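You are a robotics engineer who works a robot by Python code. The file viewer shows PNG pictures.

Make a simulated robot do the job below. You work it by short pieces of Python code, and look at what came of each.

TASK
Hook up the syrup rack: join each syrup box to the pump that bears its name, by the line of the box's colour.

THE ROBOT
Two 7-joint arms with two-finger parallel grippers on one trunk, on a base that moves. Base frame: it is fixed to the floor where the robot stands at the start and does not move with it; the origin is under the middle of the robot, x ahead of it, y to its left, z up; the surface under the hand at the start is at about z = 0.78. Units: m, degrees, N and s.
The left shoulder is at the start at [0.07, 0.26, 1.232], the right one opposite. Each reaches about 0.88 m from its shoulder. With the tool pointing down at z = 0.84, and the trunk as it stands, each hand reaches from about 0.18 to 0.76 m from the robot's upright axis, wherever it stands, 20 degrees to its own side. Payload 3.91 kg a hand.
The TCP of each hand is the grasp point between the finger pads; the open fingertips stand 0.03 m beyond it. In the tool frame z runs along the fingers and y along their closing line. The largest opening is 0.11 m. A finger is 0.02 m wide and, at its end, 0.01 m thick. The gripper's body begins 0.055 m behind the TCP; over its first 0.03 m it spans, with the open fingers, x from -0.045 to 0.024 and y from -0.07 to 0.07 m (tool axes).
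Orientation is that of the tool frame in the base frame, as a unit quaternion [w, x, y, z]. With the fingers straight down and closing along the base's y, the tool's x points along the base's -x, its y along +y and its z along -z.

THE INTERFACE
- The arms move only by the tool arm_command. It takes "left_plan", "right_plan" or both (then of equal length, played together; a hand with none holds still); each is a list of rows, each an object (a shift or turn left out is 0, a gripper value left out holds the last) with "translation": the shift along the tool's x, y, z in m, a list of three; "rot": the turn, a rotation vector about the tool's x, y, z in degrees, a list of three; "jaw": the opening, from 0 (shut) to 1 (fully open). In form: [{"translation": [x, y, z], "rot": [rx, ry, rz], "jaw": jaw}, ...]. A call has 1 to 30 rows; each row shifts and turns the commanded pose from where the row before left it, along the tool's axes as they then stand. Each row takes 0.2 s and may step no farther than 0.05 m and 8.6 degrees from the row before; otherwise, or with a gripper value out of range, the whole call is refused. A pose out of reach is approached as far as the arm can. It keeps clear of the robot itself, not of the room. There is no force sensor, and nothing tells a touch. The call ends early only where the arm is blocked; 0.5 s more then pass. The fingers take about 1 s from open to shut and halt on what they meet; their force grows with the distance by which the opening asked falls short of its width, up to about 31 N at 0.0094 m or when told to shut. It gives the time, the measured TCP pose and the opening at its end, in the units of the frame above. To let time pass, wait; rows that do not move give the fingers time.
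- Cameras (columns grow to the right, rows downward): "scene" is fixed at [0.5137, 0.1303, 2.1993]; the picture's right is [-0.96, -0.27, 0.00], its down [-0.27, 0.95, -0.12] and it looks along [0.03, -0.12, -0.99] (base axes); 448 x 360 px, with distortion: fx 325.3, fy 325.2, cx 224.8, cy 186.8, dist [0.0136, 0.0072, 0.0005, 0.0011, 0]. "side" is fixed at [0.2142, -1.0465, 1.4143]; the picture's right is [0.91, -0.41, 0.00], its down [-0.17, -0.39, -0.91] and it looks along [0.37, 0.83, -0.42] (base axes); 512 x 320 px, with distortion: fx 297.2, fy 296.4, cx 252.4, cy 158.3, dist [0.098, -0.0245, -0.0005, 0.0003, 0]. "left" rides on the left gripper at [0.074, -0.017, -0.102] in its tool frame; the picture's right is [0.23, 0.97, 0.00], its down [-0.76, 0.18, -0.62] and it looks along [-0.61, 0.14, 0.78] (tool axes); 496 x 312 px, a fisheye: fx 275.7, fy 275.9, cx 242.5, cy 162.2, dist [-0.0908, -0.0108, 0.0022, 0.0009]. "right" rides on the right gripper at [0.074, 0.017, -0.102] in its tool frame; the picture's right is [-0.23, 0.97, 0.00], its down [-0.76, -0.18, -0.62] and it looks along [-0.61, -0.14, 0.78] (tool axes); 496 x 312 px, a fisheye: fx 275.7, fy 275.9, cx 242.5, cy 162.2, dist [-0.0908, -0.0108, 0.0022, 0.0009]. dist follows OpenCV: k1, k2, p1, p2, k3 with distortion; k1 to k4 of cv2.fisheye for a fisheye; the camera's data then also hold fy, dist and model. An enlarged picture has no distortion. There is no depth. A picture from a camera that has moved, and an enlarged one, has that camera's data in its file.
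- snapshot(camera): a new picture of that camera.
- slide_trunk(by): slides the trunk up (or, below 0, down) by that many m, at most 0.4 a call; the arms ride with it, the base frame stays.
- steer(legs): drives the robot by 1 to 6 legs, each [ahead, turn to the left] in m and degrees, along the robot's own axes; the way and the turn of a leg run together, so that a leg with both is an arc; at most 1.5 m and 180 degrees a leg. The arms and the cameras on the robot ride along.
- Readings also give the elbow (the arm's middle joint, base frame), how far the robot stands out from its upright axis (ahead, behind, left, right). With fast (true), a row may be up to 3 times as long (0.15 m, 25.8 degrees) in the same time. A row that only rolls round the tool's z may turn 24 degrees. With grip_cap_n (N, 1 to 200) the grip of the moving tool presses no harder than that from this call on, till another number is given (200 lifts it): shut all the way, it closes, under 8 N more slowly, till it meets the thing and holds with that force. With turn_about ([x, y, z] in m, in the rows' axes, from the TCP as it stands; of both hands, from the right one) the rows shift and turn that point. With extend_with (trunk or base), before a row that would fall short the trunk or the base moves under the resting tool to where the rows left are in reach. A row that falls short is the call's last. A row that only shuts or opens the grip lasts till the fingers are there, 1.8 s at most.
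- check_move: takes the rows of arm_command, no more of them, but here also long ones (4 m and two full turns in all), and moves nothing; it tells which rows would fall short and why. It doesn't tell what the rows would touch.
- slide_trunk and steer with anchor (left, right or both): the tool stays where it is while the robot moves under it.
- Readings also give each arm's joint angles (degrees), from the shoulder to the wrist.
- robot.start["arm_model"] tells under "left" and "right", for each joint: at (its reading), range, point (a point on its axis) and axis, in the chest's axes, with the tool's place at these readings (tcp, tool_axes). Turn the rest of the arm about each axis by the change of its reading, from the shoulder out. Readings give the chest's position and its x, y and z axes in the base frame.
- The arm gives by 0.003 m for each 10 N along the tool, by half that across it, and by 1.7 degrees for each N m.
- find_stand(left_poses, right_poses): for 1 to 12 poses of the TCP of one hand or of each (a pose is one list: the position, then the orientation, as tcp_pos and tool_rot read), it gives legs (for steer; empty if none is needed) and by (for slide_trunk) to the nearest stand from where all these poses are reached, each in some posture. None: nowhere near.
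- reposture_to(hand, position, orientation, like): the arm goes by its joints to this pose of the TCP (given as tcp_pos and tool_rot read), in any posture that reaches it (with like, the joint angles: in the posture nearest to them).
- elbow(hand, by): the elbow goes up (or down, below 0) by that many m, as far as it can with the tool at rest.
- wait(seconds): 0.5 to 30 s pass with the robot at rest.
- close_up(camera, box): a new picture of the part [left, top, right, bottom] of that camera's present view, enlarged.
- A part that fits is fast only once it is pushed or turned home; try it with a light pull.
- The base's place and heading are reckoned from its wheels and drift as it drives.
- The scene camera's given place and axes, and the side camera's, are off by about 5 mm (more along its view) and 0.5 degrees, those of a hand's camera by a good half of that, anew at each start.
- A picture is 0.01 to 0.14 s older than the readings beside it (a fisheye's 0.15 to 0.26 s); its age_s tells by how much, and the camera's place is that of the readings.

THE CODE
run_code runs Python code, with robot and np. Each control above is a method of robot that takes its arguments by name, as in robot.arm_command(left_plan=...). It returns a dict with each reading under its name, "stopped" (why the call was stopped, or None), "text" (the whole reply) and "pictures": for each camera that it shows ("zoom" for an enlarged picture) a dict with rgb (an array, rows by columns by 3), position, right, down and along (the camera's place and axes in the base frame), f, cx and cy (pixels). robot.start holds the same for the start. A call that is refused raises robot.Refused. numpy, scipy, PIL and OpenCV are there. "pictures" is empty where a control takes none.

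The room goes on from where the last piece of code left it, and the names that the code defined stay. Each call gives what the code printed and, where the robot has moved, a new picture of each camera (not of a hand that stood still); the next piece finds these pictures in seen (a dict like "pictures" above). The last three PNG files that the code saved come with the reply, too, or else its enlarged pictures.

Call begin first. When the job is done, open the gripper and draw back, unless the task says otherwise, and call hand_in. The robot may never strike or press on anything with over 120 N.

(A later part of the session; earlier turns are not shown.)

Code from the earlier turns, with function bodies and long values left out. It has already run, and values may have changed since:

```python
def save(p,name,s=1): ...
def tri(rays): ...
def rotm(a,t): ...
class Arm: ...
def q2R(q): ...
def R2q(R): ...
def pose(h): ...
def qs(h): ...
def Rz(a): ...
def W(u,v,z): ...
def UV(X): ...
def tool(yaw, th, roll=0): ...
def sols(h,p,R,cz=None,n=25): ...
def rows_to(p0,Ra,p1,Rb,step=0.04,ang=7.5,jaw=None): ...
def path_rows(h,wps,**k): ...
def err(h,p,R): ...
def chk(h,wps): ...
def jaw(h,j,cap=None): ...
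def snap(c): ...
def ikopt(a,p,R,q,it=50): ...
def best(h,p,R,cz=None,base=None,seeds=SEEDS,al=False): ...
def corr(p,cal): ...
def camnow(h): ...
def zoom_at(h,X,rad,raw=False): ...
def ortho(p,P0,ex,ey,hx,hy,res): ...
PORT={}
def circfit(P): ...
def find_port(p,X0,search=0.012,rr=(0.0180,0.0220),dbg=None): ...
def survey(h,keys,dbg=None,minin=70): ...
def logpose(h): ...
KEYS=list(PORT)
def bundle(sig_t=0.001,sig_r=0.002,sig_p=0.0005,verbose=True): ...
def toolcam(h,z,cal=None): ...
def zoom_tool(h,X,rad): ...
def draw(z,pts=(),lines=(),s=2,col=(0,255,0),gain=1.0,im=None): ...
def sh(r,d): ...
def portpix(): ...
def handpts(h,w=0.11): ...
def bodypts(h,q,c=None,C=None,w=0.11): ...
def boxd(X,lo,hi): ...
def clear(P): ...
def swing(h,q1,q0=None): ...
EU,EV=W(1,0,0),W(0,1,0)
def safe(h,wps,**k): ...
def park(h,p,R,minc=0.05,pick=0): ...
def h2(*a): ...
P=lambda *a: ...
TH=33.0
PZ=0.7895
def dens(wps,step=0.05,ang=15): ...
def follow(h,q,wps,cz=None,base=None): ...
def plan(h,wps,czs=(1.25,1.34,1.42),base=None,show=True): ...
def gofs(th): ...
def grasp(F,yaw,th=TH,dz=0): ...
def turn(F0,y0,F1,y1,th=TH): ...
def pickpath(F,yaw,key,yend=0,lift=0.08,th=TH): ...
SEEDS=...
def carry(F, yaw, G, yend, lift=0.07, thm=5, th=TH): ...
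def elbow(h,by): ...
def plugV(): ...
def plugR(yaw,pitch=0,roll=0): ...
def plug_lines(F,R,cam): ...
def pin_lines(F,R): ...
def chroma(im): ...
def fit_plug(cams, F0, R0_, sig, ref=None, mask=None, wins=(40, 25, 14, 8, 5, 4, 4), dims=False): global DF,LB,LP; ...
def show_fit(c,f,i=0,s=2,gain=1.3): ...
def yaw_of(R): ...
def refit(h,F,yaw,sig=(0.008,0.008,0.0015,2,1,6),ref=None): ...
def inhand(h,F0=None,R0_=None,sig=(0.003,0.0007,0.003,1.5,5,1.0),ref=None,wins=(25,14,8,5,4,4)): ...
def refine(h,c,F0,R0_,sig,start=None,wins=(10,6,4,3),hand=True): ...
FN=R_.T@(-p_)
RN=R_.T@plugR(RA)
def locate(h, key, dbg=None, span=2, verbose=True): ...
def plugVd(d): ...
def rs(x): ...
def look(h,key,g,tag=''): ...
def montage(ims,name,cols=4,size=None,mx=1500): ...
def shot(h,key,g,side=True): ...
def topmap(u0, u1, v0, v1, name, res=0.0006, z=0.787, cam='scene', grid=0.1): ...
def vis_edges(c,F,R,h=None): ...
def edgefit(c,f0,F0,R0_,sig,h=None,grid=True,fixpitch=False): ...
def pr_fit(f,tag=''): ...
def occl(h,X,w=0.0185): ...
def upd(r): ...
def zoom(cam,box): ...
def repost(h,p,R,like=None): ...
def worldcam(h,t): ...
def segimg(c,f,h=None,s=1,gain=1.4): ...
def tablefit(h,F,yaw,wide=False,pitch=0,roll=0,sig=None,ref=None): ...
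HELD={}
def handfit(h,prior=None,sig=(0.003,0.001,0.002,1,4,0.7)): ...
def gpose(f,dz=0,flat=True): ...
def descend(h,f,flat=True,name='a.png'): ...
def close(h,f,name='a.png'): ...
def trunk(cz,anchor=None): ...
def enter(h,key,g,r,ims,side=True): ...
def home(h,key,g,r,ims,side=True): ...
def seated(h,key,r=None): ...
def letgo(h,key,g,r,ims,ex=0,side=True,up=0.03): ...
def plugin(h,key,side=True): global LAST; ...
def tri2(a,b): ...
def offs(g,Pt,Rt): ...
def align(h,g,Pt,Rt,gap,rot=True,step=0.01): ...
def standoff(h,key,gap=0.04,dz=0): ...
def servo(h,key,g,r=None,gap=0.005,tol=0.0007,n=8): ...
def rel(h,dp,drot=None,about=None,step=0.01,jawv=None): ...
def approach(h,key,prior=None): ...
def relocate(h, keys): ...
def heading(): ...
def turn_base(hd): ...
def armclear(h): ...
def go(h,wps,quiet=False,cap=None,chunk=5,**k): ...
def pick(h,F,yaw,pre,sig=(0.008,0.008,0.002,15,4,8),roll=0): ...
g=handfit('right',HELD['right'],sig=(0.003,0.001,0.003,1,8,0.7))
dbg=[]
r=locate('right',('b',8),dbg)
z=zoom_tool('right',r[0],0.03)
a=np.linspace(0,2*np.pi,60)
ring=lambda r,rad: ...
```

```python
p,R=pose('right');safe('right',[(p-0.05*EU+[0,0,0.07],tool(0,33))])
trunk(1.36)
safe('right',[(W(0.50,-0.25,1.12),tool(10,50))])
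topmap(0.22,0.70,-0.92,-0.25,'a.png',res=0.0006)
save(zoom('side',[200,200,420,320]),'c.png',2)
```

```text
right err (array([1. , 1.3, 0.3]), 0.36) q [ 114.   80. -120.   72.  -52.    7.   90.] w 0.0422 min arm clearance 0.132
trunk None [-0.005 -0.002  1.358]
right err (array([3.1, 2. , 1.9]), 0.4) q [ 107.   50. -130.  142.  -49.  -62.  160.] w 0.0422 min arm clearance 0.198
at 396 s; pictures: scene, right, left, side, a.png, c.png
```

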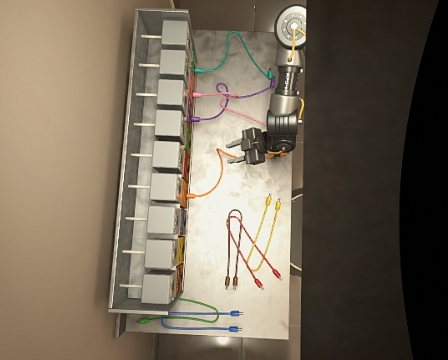

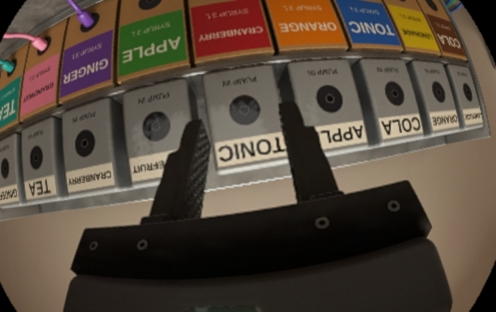

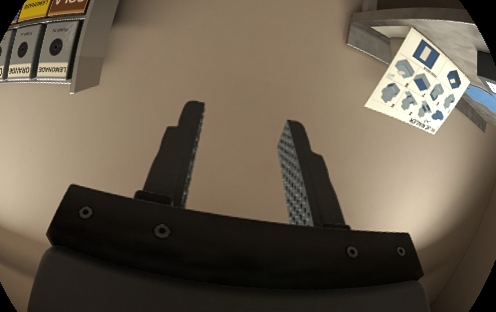

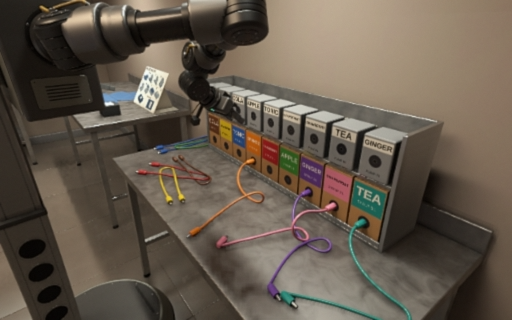

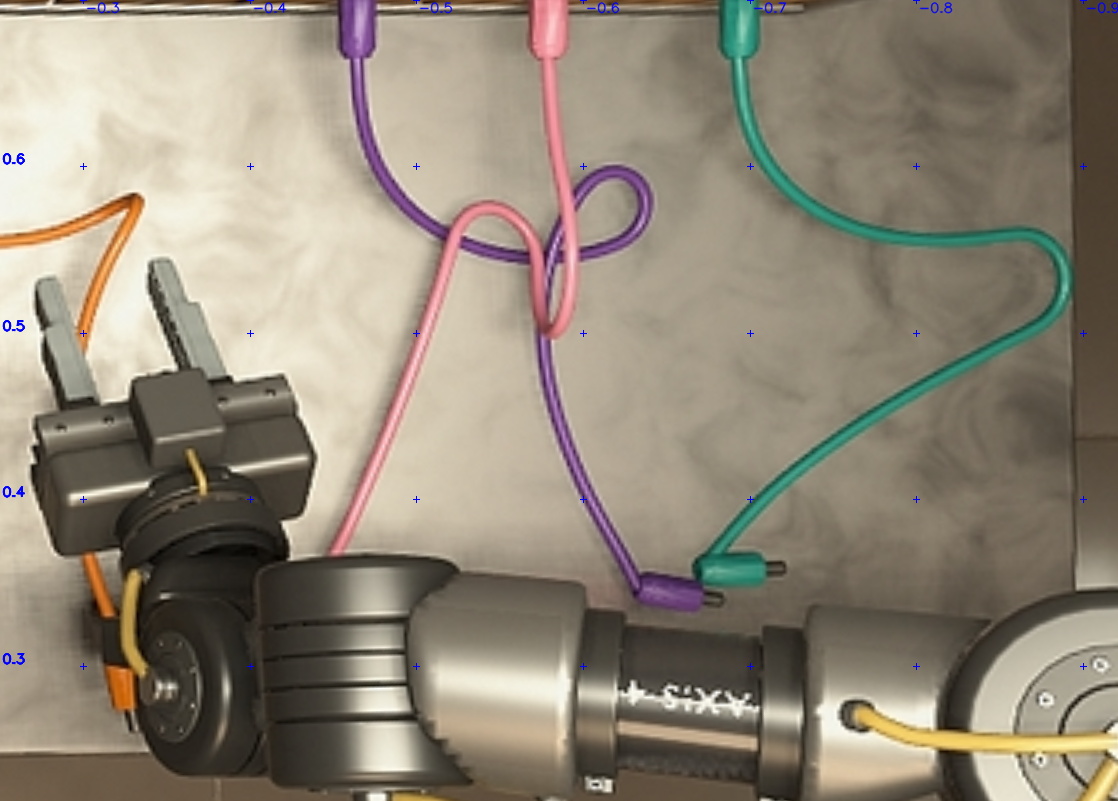

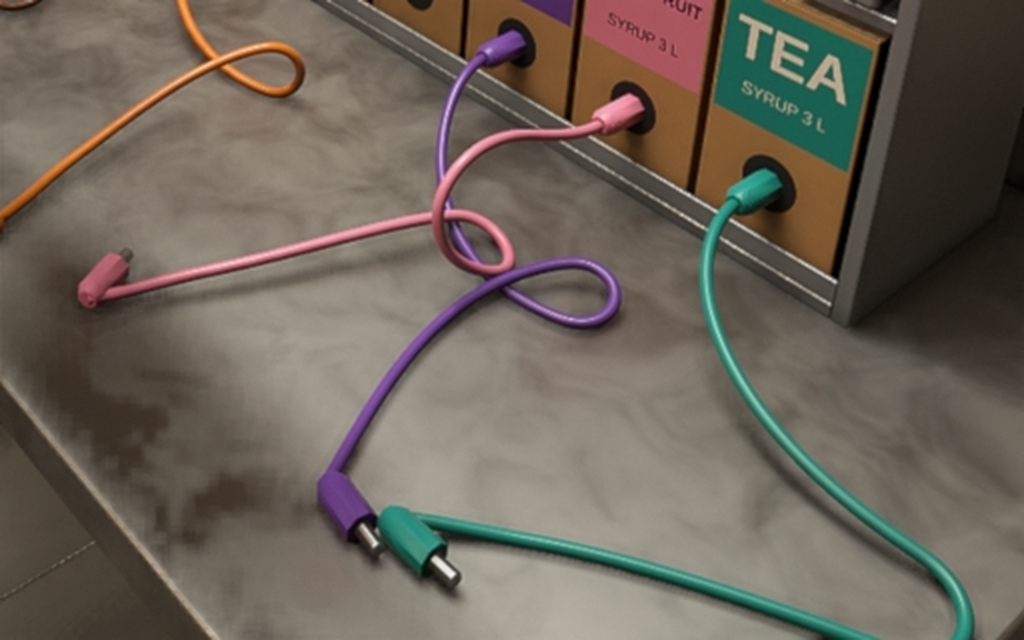

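```python
relocate('right',KEYS)
T={'BF':(0.510,0.250,90),'BN':(0.475,0.250,90),'YF':(0.342,-0.134,-102),'YN':(0.30,-0.115,-97),'R1':(0.367,0.245,126),'R2':(0.292,0.203,132),'BlO':(0.455,0.422,182),'BlI':(0.452,0.36,182),'GO':(0.862,0.412,8)}
for k,(u,v,yw) in T.items():
    print(k,[(hd,[best('left',*grasp(W(u,v,PZ),yw),cz=cz,base=(0,0,hd),seeds=SEEDS[:10])[0] for cz in((1.3,1.42) if k!='GO' else(1.05,1.15))]) for hd in(-25,-10,5,18)])
for hd in(-35,-25,-10,5,18):
    print(hd,'box',[max(best('left',*grasp(PORT['b',i]+0.015*EU,0),cz=cz,base=(0,0,hd),seeds=SEEDS[:2])[0] for cz in(1.25,1.38)) for i in range(7)],'pump',[best('left',*grasp(PORT['p',i]+0.015*EU,0),cz=1.42,base=(0,0,hd),seeds=SEEDS[:2])[0] for i in range(7)])
```

```text
residual mm [[-4.7, -0.6, 1.3], [-4.3, -0.3, 1.1], [-3.7, 0.1, 1.0], [-3.4, 0.3, 0.9], [-3.0, 0.7, 0.8], [-2.5, 0.3, 0.6], [-1.7, 0.4, 0.4], [-1.9, 0.0, 0.3], [-0.7, -0.2, 0.1]]
correction -0.29 [3.5 4.3 0. ]
BF [(-25, [10, 18]), (-10, [10, 16]), (5, [9, 20]), (18, [7, 22])]
BN [(-25, [10, 17]), (-10, [10, 14]), (5, [9, 16]), (18, [7, 22])]
YF [(-25, [24, 47]), (-10, [34, 48]), (5, [37, 33]), (18, [24, 20])]
YN [(-25, [18, 42]), (-10, [27, 50]), (5, [37, 38]), (18, [28, 27])]
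R1 [(-25, [15, 23]), (-10, [14, 18]), (5, [12, 13]), (18, [10, 8])]
R2 [(-25, [19, 24]), (-10, [17, 19]), (5, [15, 14]), (18, [13, 10])]
BlO [(-25, [26, 39]), (-10, [17, 22]), (5, [13, 20]), (18, [9, -1])]
BlI [(-25, [26, 36]), (-10, [19, 26]), (5, [16, 20]), (18, [5, -1])]
GO [(-25, [41, 46]), (-10, [30, 43]), (5, [40, 38]), (18, [-1, -1])]
-35 box [42, 43, 44, 39, 40, 32, -1] pump [14, 15, 13, 11, 13, 20, 18]
-25 box [47, 48, 44, 42, 36, 23, -1] pump [16, 16, 14, 14, 18, 24, -1]
-10 box [52, 53, 47, 33, 19, -1, -1] pump [19, 19, 19, 21, 19, -1, -1]
5 box [51, 43, 28, 15, -1, -1, -1] pump [25, 25, 24, 15, -1, -1, -1]
18 box [37, 26, 13, -1, -1, -1, -1] pump [26, 22, 13, -1, -1, -1, -1]
at 396 s; pictures: 768_zoom.png, 769_zoom.png, 770_zoom.png
```

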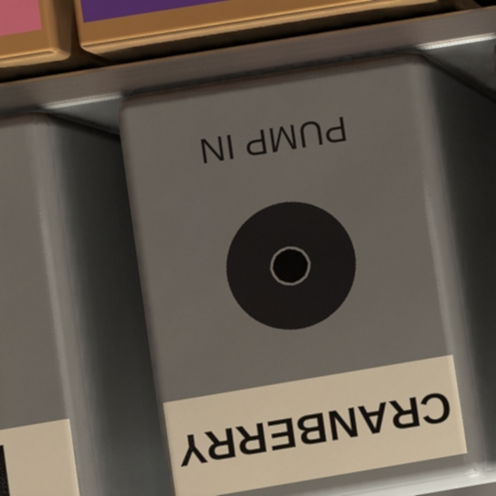

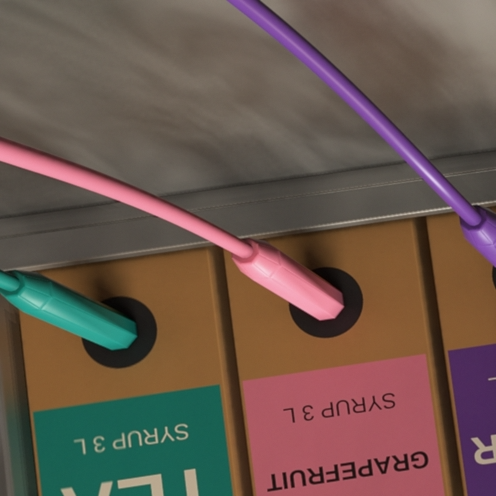

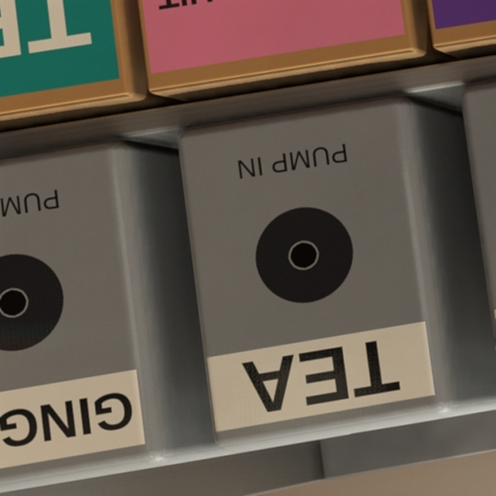

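```python
trunk(1.42)
safe('right',[(W(0.46,-0.35,1.22),tool(5,55))])
turn_base(-25)
print(UV(pose('left')[0]),UV(pose('right')[0]),qs('left'))
```

```text
trunk None [-0.001  0.004  1.415]
CHECK right hand would fall short: row 1 (row 1: joint 3, 4 at its end (1 is at the shoulder); short by 0.091 m and 6.0 degrees; the last pose is in reach with the trunk moved by -0.25 m; with extend_with the robot looks for a place from which the rows are in reach)
turn refused left [0.0499 0.3267]
[0.3019 0.5266 1.1684] [ 0.5064 -0.2459  1.1759] [-66.7  52.1  34.3 139.2   7.3 -24.9  57.8]
at 397 s; pictures: scene, right, left, side
```

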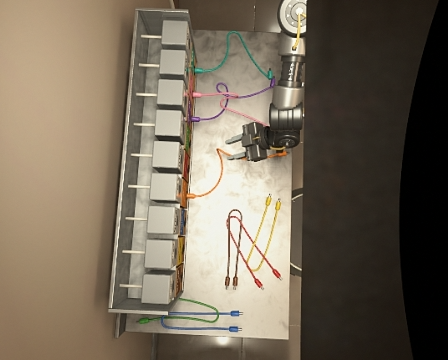

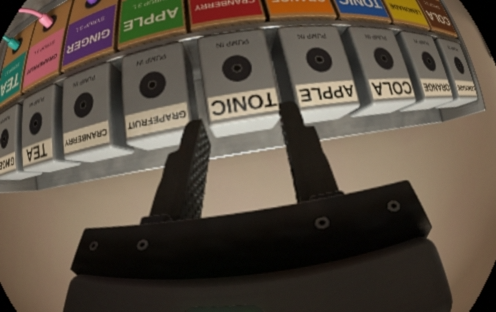

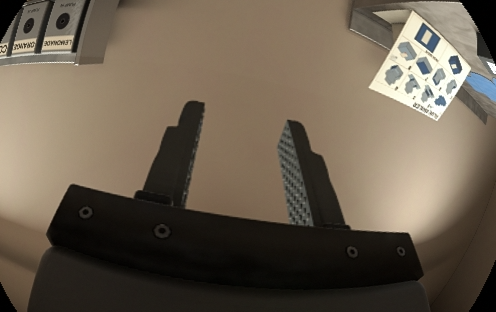

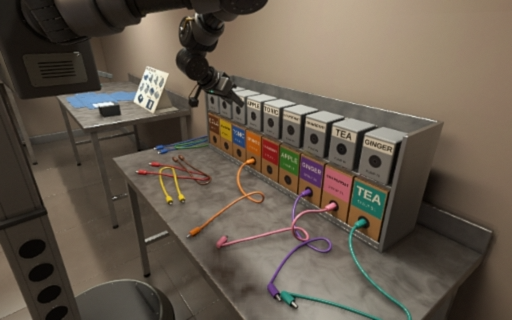

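```python
safe('left',[(W(0.25,0.46,1.02),tool(10,45))])
turn_base(-25)
print(UV(pose('left')[0]),UV(pose('right')[0]),qs('left'),qs('right'))
relocate('left',KEYS)
```

```text
left err (array([-1.2,  0.5,  3. ]), 0.17) q [-52.  42.  15. 136. -11. -43.  54.] w 0.0441 min arm clearance 0.308
steer None [-0.0053, 0.0006, -23.9] -23.8
[0.4919 0.1749 1.0227] [ 0.2079 -0.5221  1.1768] [-52.4  42.6  15.4 136.5 -10.7 -43.1  54.2] [ 107.5   49.8 -130.3  141.7  -48.8  -61.6  160.3]
residual mm [[-2.2, 9.5, -0.3], [-0.1, 9.3, -0.4], [1.7, 8.9, -0.3], [2.0, 9.5, 0.4], [3.5, 8.9, -0.1], [7.0, 4.5, -1.6], [5.2, 8.4, 0.3], [9.9, 0.4, -1.9], [7.2, 6.7, 0.5], [6.5, 8.5, 0.9], [11.3, 0.5, 0.7], [15.4, -7.9, 0.8]]
correction -1.14 [-3.2  7.8  0. ]
at 401 s; pictures: scene, right, left, side, 789_zoom.png, 790_zoom.png, 791_zoom.png
```

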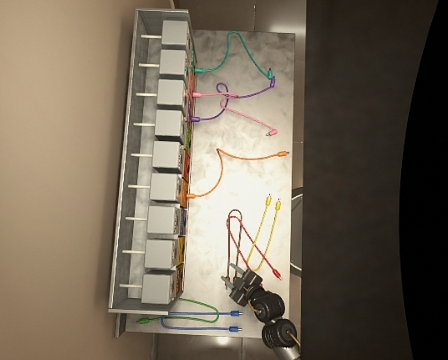

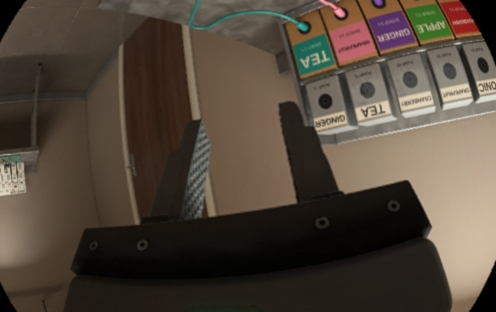

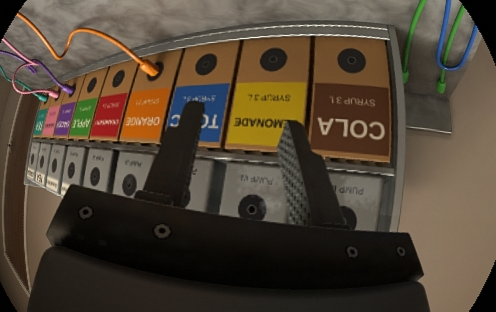

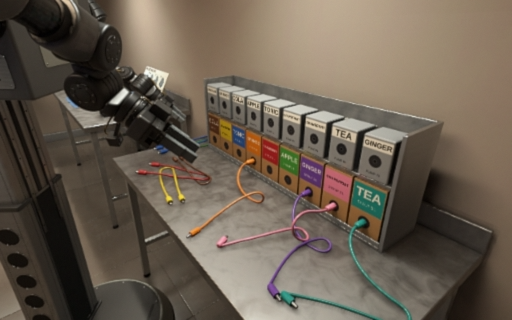

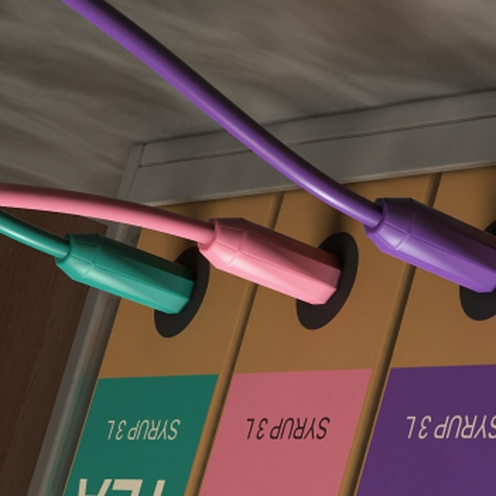

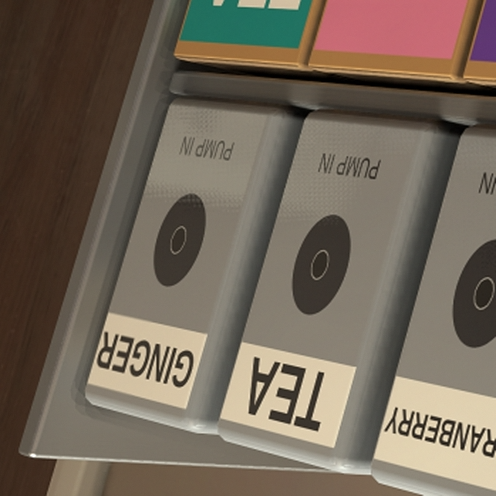

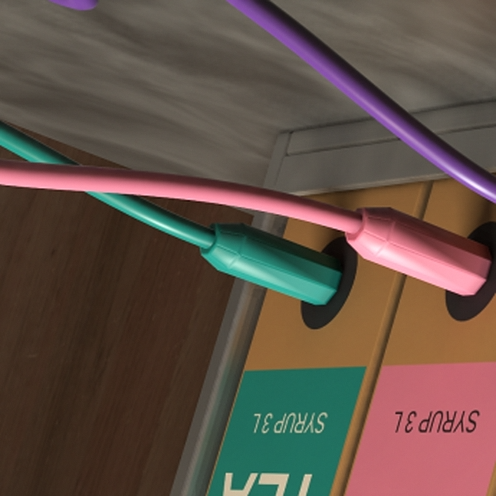

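```python
relocate('left',[k for k in KEYS if k[1]<=4])
FB_=W(0.510,0.250,PZ)
w_=[grasp(FB_,90,TH,0.05),grasp(FB_,90),grasp(FB_+[0,0,0.04],90)]+turn(FB_+[0,0,0.04],90,W(0.62,0.21,0.86),0)+[grasp(PORT['b',0]+0.015*EU,0)]
plan('left',w_,czs=(1.36,1.42))
w0=[(W(0.52,0.18,0.94),tool(10,38))]
print(chk('left',w0+w_))
montage([snap('left')['rgb']],'a.png')
```

```text
residual mm [[0.1, 4.1, 0.2], [-1.1, 4.5, 0.7], [-2.4, 5.3, 1.3], [-3.2, 5.5, 1.3], [-4.0, 7.7, -0.2], [-4.7, 7.5, 2.2], [-5.1, 9.0, 0.0]]
correction 0.66 [  5.5 -13.3   0. ]
left 8 1.42 [ -12.   27.   -6.   98.    8. -107.  126.] [  2.  63. -41.  89. -16. -43. 107.] 0.043
left 6 1.42 [ 63. -14. 129.  98.  25.  -6. -36.] [  56.   -3.  118.   89.   23.  -53. -112.] 0.043
left 1 1.36 [ 39. -22.  78. 105.  70. -20. -29.] [  64.   -2.  116.   99.   38.  -55. -129.] 0.041
left hand would fall short: row 5, 6, 7, 8, 9 (row 5: the arm would meet the robot's body; short by 0.02 m and 18.0 degrees; another posture of the arm reaches the last pose; with extend_with the robot looks for a place from which the rows are in reach)
at 401 s; pictures: scene, side, a.png
```

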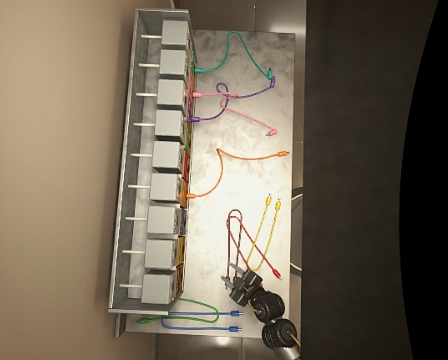

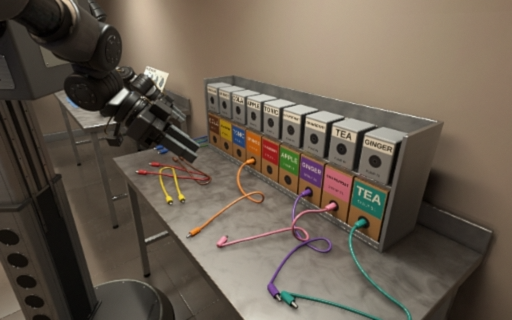

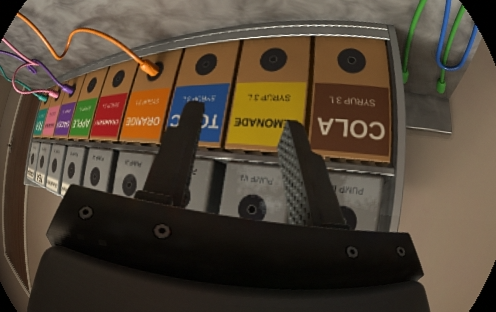

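```python
for hd in(-40,-10,5,15,25):
    print(hd);plan('left',w_,czs=(1.42,),base=(0,0,hd))
```

```text
-40
left 13 1.42 [ 49.  -5. 121. 102.  41. -20. -31.] [ 38.   3. 114.  93.  10. -66. -81.] 0.043
left 13 1.42 [ -30.   21.   16.  104.    9. -102.  123.] [-26.  20.  44.  92. -28. -49.  52.] 0.043
-10
left 7 1.42 [   6.   25.  -26.   89.    7. -108.  127.] [ 26.  48. -54.  80. -23. -45.  98.] 0.043
5
left 10 1.42 [  22.   16.  -44.   75.   10. -105.  122.] [ 42.  30. -66.  64. -26. -41.  91.] 0.043
15
left 14 1.42 [  30.    6.  -54.   63.   17. -101.  114.] [ 49.  15. -71.  49. -25. -36.  84.] 0.043
25
left 11 1.42 [ 36.  -5. -56.  48.   1. -94. 124.] [ 50.  -6. -53.  21. -16. -30.  52.] 0.043
at 401 s; pictures: none, as the robot has not moved
```

```python
turn_base(12)
safe('left',[(W(0.52,0.20,0.96),tool(0,38))])
relocate('left',[k for k in KEYS if k[1]<=3])
print(qs('left'),chk('left',w_))
```

```text
steer None [-0.0013, -0.0007, 12.5] 12.2
left err (array([ 0.1, -0.5,  1.7]), 0.2) q [  7.  20. -31. 109.   4. -73.  33.] w 0.0441 min arm clearance 0.214
residual mm [[4.2, -14.2, 0.5], [2.5, -13.9, 0.5], [0.2, -12.9, 0.9]]
correction 1.05 [-0.8  0.8  0. ]
[  6.7  20.1 -30.6 109.3   4.  -73.1  32.9] every row is in reach
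at 407 s; pictures: scene, right, left, side, 808_zoom.png, 809_zoom.png, 810_zoom.png
```

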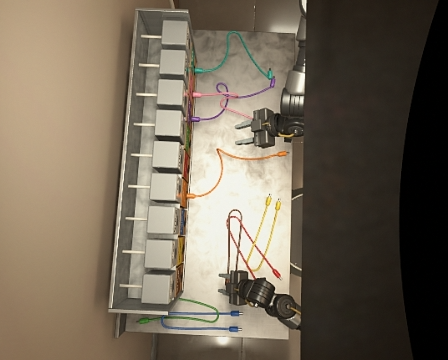

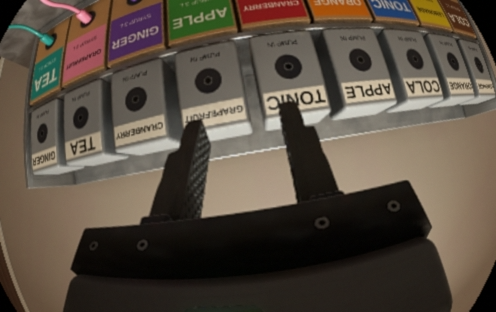

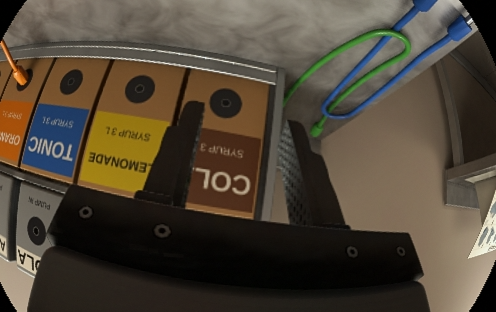

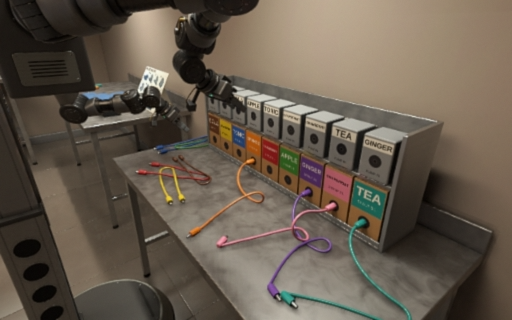

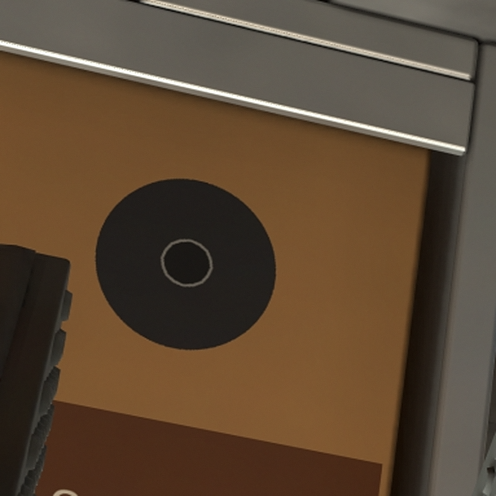

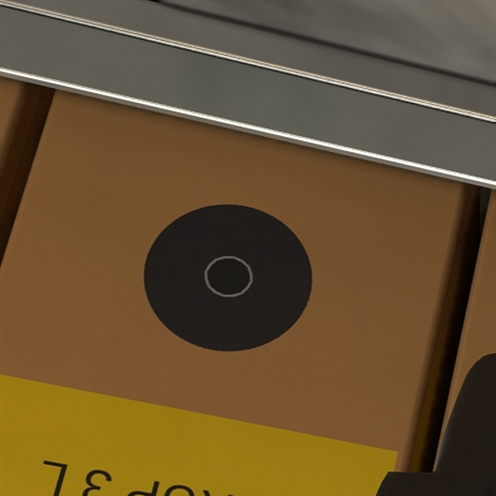

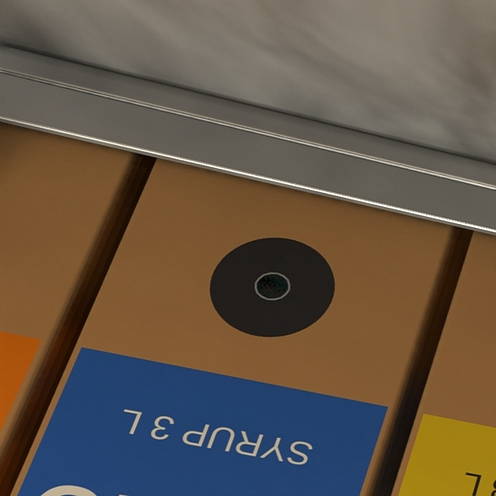

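```python
jaw('left',0.24)
safe('left',[grasp(FB_,90,TH,0.05)],step=0.03)
f=tablefit('left',FB_,90,wide=True);montage([f['im']],'a.png')
```

```text
left err (array([ 1.1, -0.3, -1.8]), 0.03) q [  31.    4.  -62.   56.   56. -100.   82.] w 0.026 min arm clearance 0.130
  table 115 125 0.98 [0.5059 0.2458 0.789 ] yaw 87.2 pitch 0.3 roll -2.1
at 411 s; pictures: scene, left, side, a.png
```

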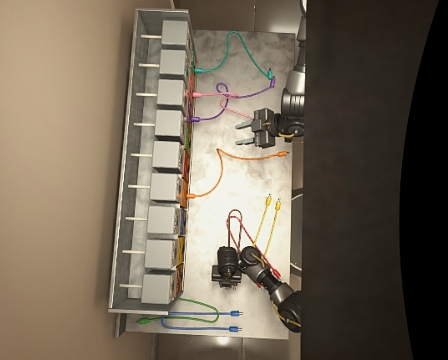

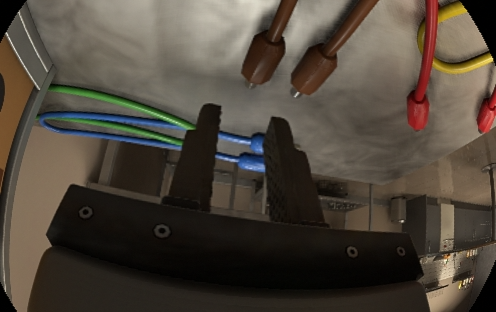

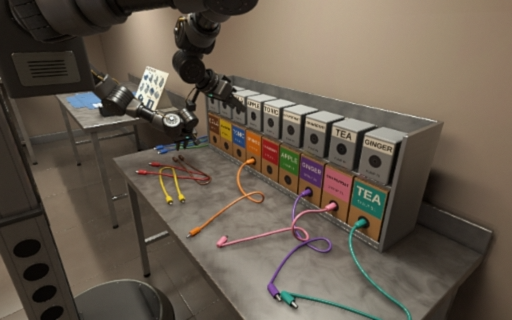

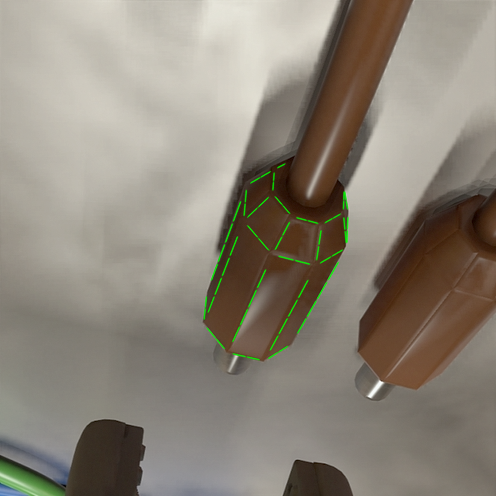

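```python
safe('left',[gpose(f,0.026)],step=0.01,quiet=True)
f=tablefit('left',f['F'],f['yaw'])
f=descend('left',f)
o=RN.T@(f['Ft']-FN)
if np.abs(o).max()<0.0045:
    g=close('left',f)
else: montage(f['ims'],'a.png')
```

```text
table 131 153 0.97 [0.5078 0.2456 0.7894] yaw 86.9 pitch 1.7 roll -1.8
  table 112 137 0.89 [0.506  0.2471 0.7901] yaw 86.7 pitch 2.1 roll -2.7
  table 103 129 0.9 [0.5056 0.2467 0.7856] yaw 87.3 pitch 1.6 roll 0.6
  plug off nominal mm [-0.6  0.1 -4. ]
  hand 0.74 tip [ 45.4   0.4 -20.8] mid [ 16.2   0.5 -22.3] yaw,pitch [-0.4  3. ] w 0.0181
at 415 s; pictures: scene, left, side, a.png
```

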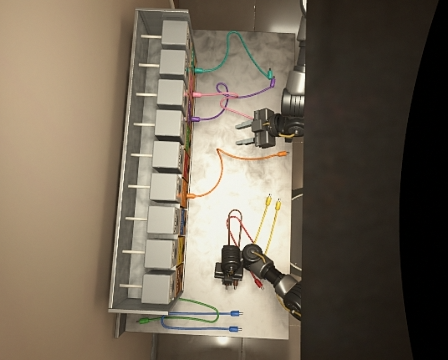

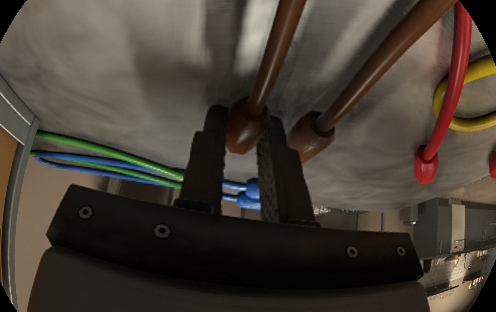

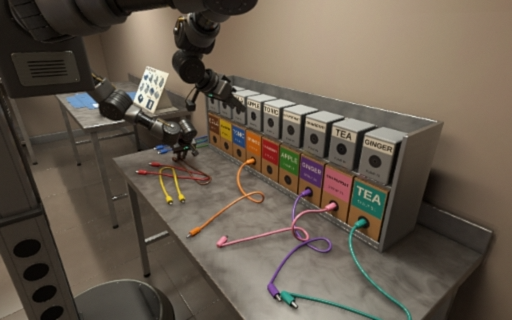

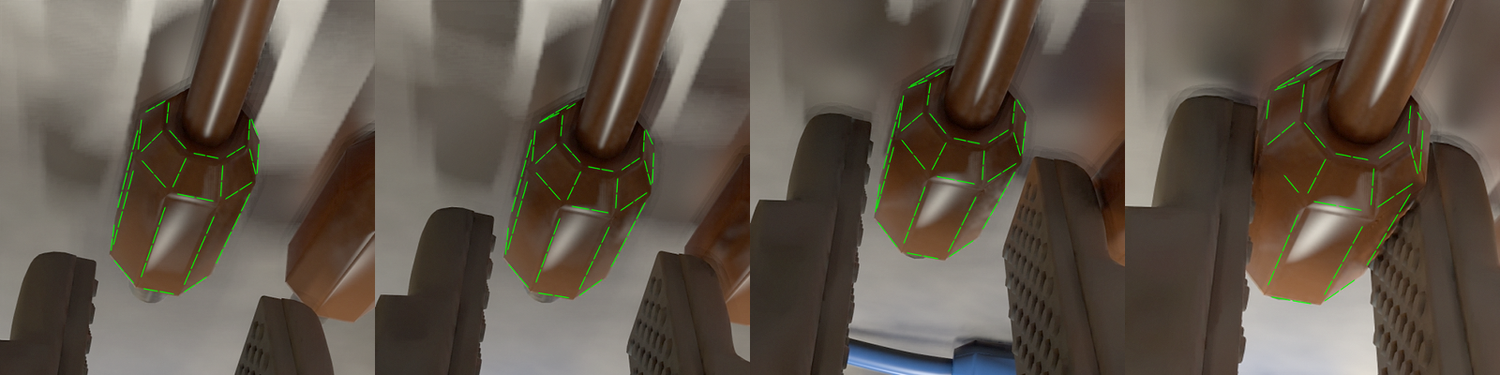

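```python
F=f['F']
safe('left',[grasp(F+[0,0,0.05],87)]+turn(F+[0,0,0.05],87,W(0.62,0.21,0.865),0),step=0.015,ang=5)
g=handfit('left',None,sig=(0.003,0.001,0.003,1,8,0.7));HELD['left']=g
montage([segimg(g['z'],g,'left',s=2,gain=1.8)],'a.png')
topmap(0.22,0.70,-0.25,0.32,'b.png',res=0.0007)
```

```text
left err (array([-0.8,  2.6, -0.9]), 0.43) q [ 16.  13. -25.  82.  -9. -61.  35.] w 0.0181 min arm clearance 0.132
  hand 0.85 tip [ 42.7   0.2 -20. ] mid [ 13.4   0.6 -21.2] yaw,pitch [-0.8  2.3] w 0.0181
at 423 s; pictures: scene, left, side, a.png, b.png
```

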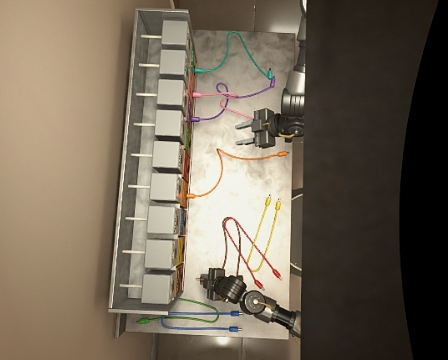

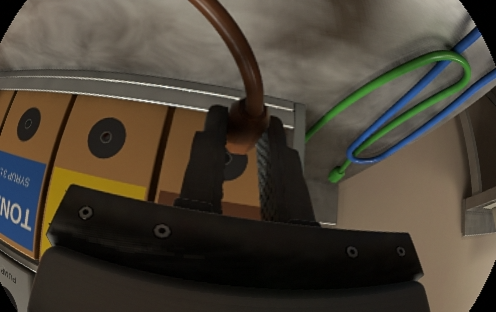

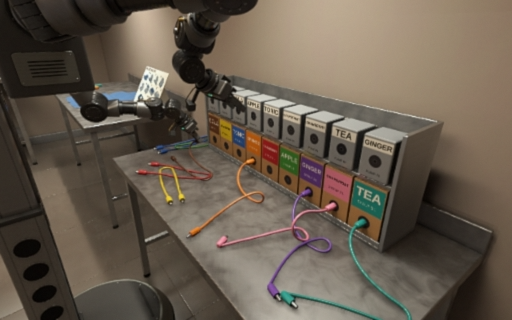

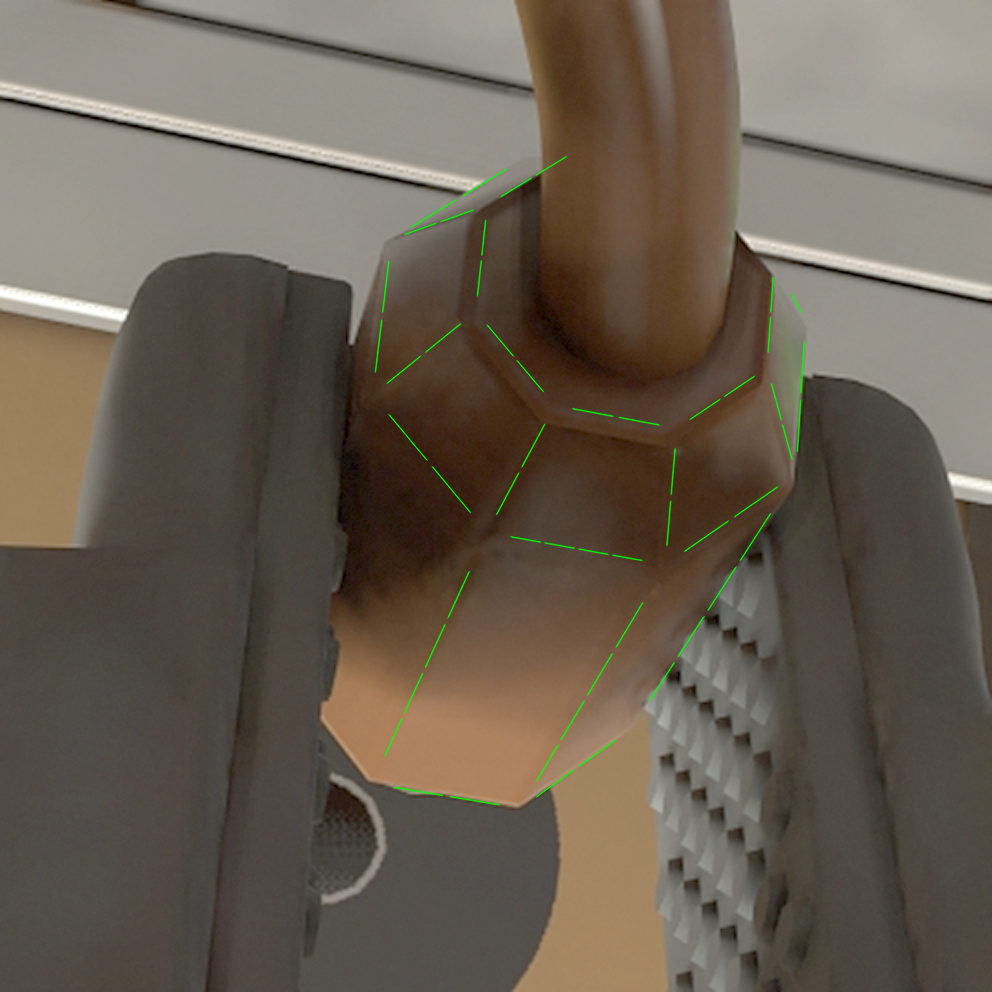

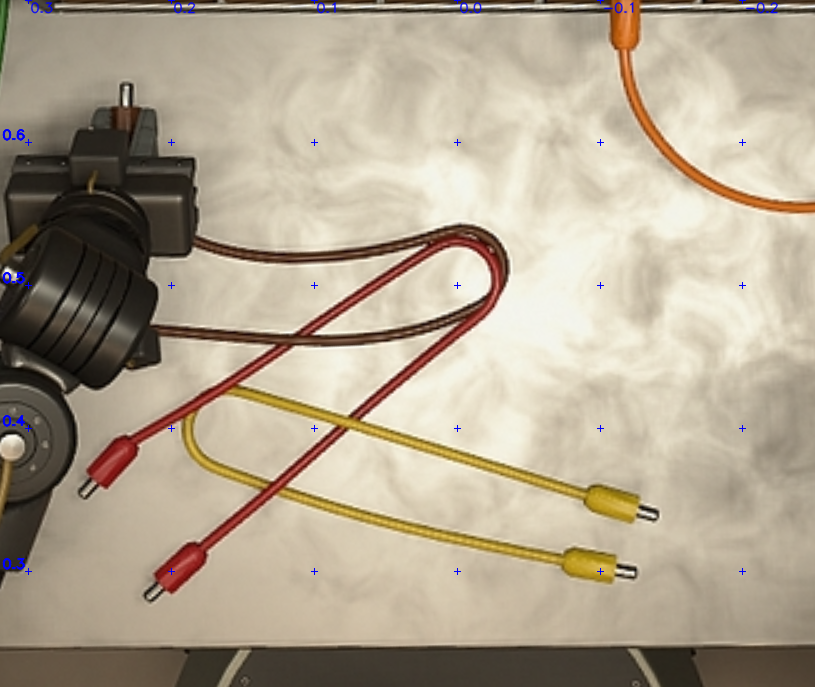

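```python
safe('left',[standoff('left',('b',0))],step=0.015)
plugin('left',('b',0))
```

```text
tool tilt 30.7, clearance at home: fingers 2.7 body 15.9 mm
left err (array([ 0.7,  0.6, -1.2]), 0.74) q [ 20.  11. -25.  73.  -9. -59.  35.] w 0.0181 min arm clearance 0.106
  hand 0.88 tip [ 42.7   0.2 -19.9] mid [ 13.4   0.6 -21.2] yaw,pitch [-0.8  2.5] w 0.0181
  locate [(0, 48, [-4.0, 2.5, 0.9]), (1, 120, [-0.2, 3.0, -0.1])] -> [-0.2  3.  -0.2] [-0.03 -0.01  0.04]
start [-39.2  -1.8  -1.1] [-0.2 -0. ] [ 20.  11. -25.  73.  -9. -59.  35.]
  hand 0.89 tip [ 42.5   0.1 -20. ] mid [ 13.2   0.5 -21.1] yaw,pitch [-0.8  2.2] w 0.0179
  at tip offset mm [-17.    0.    0.2] ang [-0.2 -0.3]
  at tip offset mm [-5.4 -0.6  0.3] ang [-0.4 -0.2]
  entered tip offset mm [ 3.6  0.2 -0. ] ang [-0.1 -0.2]
  hand 0.89 tip [ 42.7   0.2 -20.1] mid [ 13.5   0.6 -21.2] yaw,pitch [-0.7  2.3] w 0.0179
  by new fit [ 3.7  0.3 -0.1] [-0.  -0.1]
  pushed tip offset mm [14.2  0.3 -0.2] ang [-0.2 -0.3]
  pushed more tip offset mm [16.1  0.3 -0.1] ang [-0.1 -0.3]
  hand 0.88 tip [ 42.5   0.3 -20.1] mid [ 13.2   0.6 -21.2] yaw,pitch [-0.6  2.2] w 0.0179
  by new fit [16.1  0.5 -0.2]
  after light pull tip offset mm [ 9.  -0.2  0.4] ang [0.  0.2]
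  seated ('b', 0) face offset mm [-1.08 -0.23 -0.13] ang [ 0.85 -0.61  1.43] 1.08
ok True
at 436 s; pictures: scene, left, side, a.png
```

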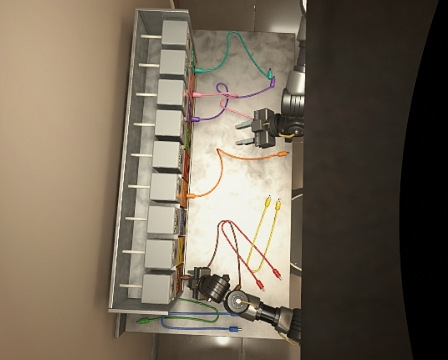

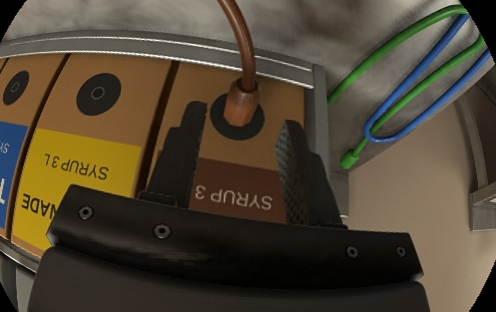

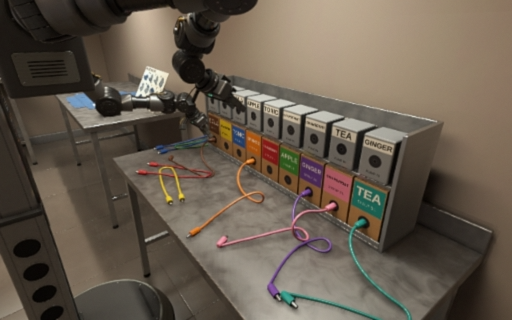

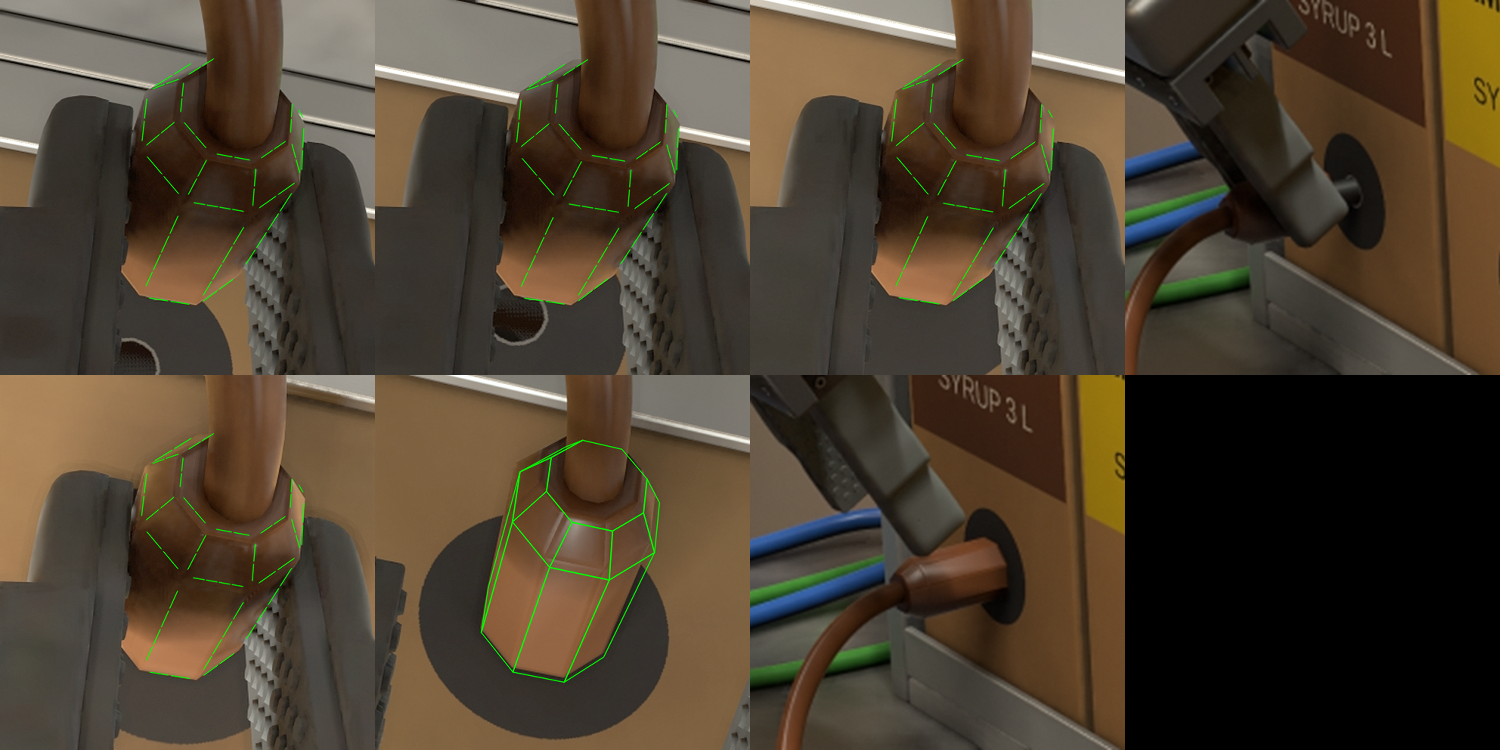

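```python
p,R=pose('left');safe('left',[(p-0.05*EU+[0,0,0.07],tool(0,35)),(W(0.50,0.40,1.08),tool(0,55))],step=0.03)
topmap(0.22,0.70,-0.25,0.32,'b.png',res=0.0006)
save(zoom('side',[135,135,235,210]),'c.png',2)
```

```text
left err (array([-1.2,  1.2,  1. ]), 0.52) q [  1.  18.  29. 122. -66. -53.  57.] w 0.0416 min arm clearance 0.168
at 440 s; pictures: scene, left, side, b.png, c.png
```

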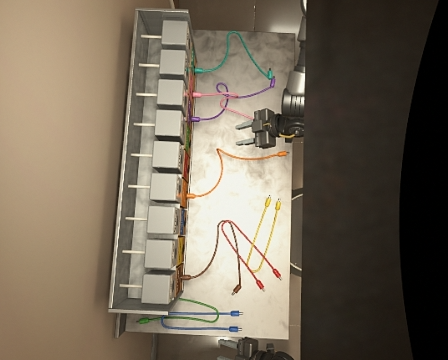

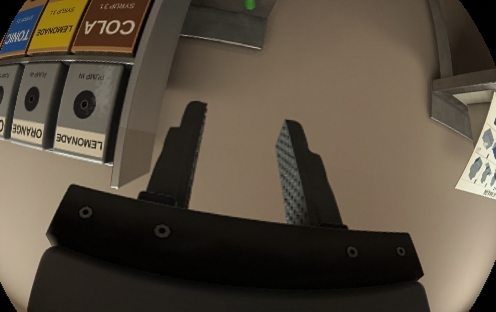

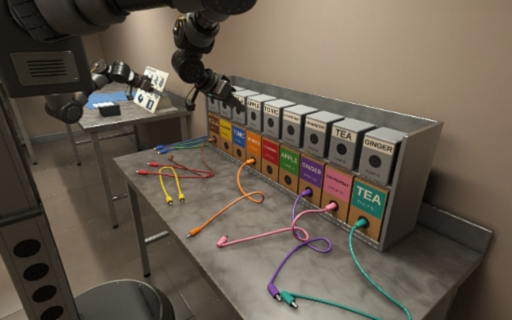

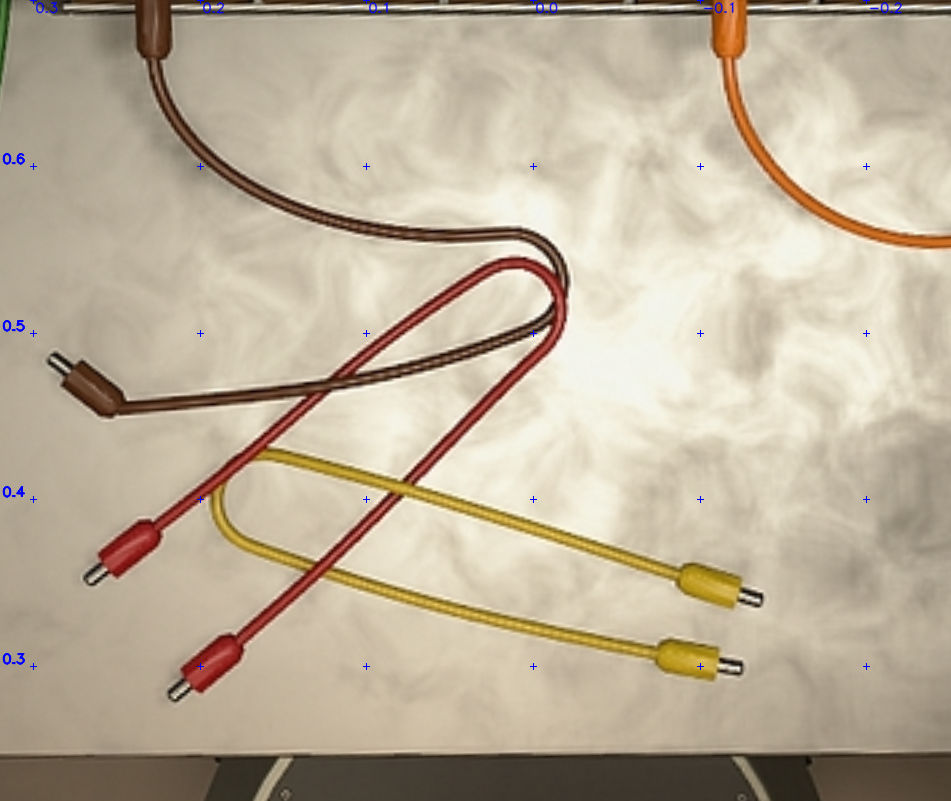

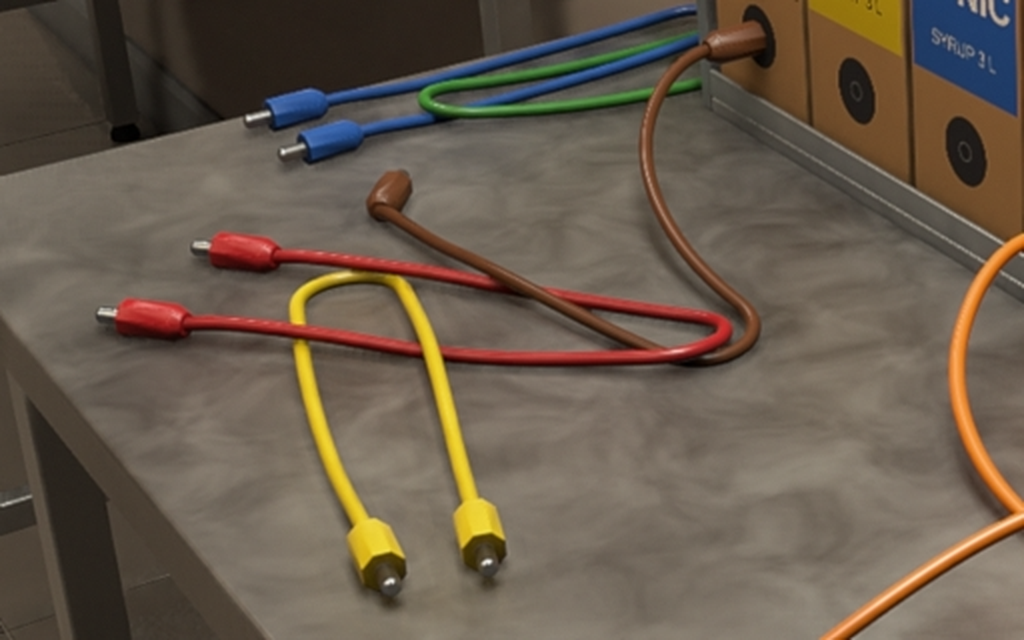

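```python
FY=W(0.340,-0.128,PZ)
jaw('left',0.29)
w0=[(W(0.48,0.15,0.98),tool(-30,40)),(W(0.38,-0.05,0.92),tool(-90,33))]
w2=[grasp(FY,-102,TH,0.05),grasp(FY,-102),grasp(W(0.33,-0.17,0.80),-102),grasp(W(0.36,-0.14,0.88),-90),grasp(W(0.52,-0.02,0.92),-40),grasp(W(0.62,0.08,0.88),-5),grasp(PORT['b',1]+0.015*EU,0)]
print(chk('left',w0+w2))
g=pick('left',FY,-102,w0)
```

```text
every row is in reach
left err (array([-0.2, -0.8, -0.2]), 0.16) q [ 25.   2. -56.  75. -61. -38.  16.] w 0.0315 min arm clearance 0.151
  table 82 87 0.98 [ 0.3435 -0.1325  0.7899] yaw -106.2 pitch 0.8 roll -1.2
  table 124 126 1.03 [ 0.3458 -0.1318  0.789 ] yaw -106.8 pitch 0.0 roll -0.1
  table 119 121 1.05 [ 0.3447 -0.1324  0.7912] yaw -106.7 pitch 0.1 roll -0.3
  plug off nominal mm [ 0.4 -0.9  0.1]
  hand 0.96 tip [ 43.9   0.4 -21.1] mid [ 14.6   0.2 -21. ] yaw,pitch [ 0.2 -0.2] w 0.0185
at 451 s; pictures: scene, left, side, a.png
```

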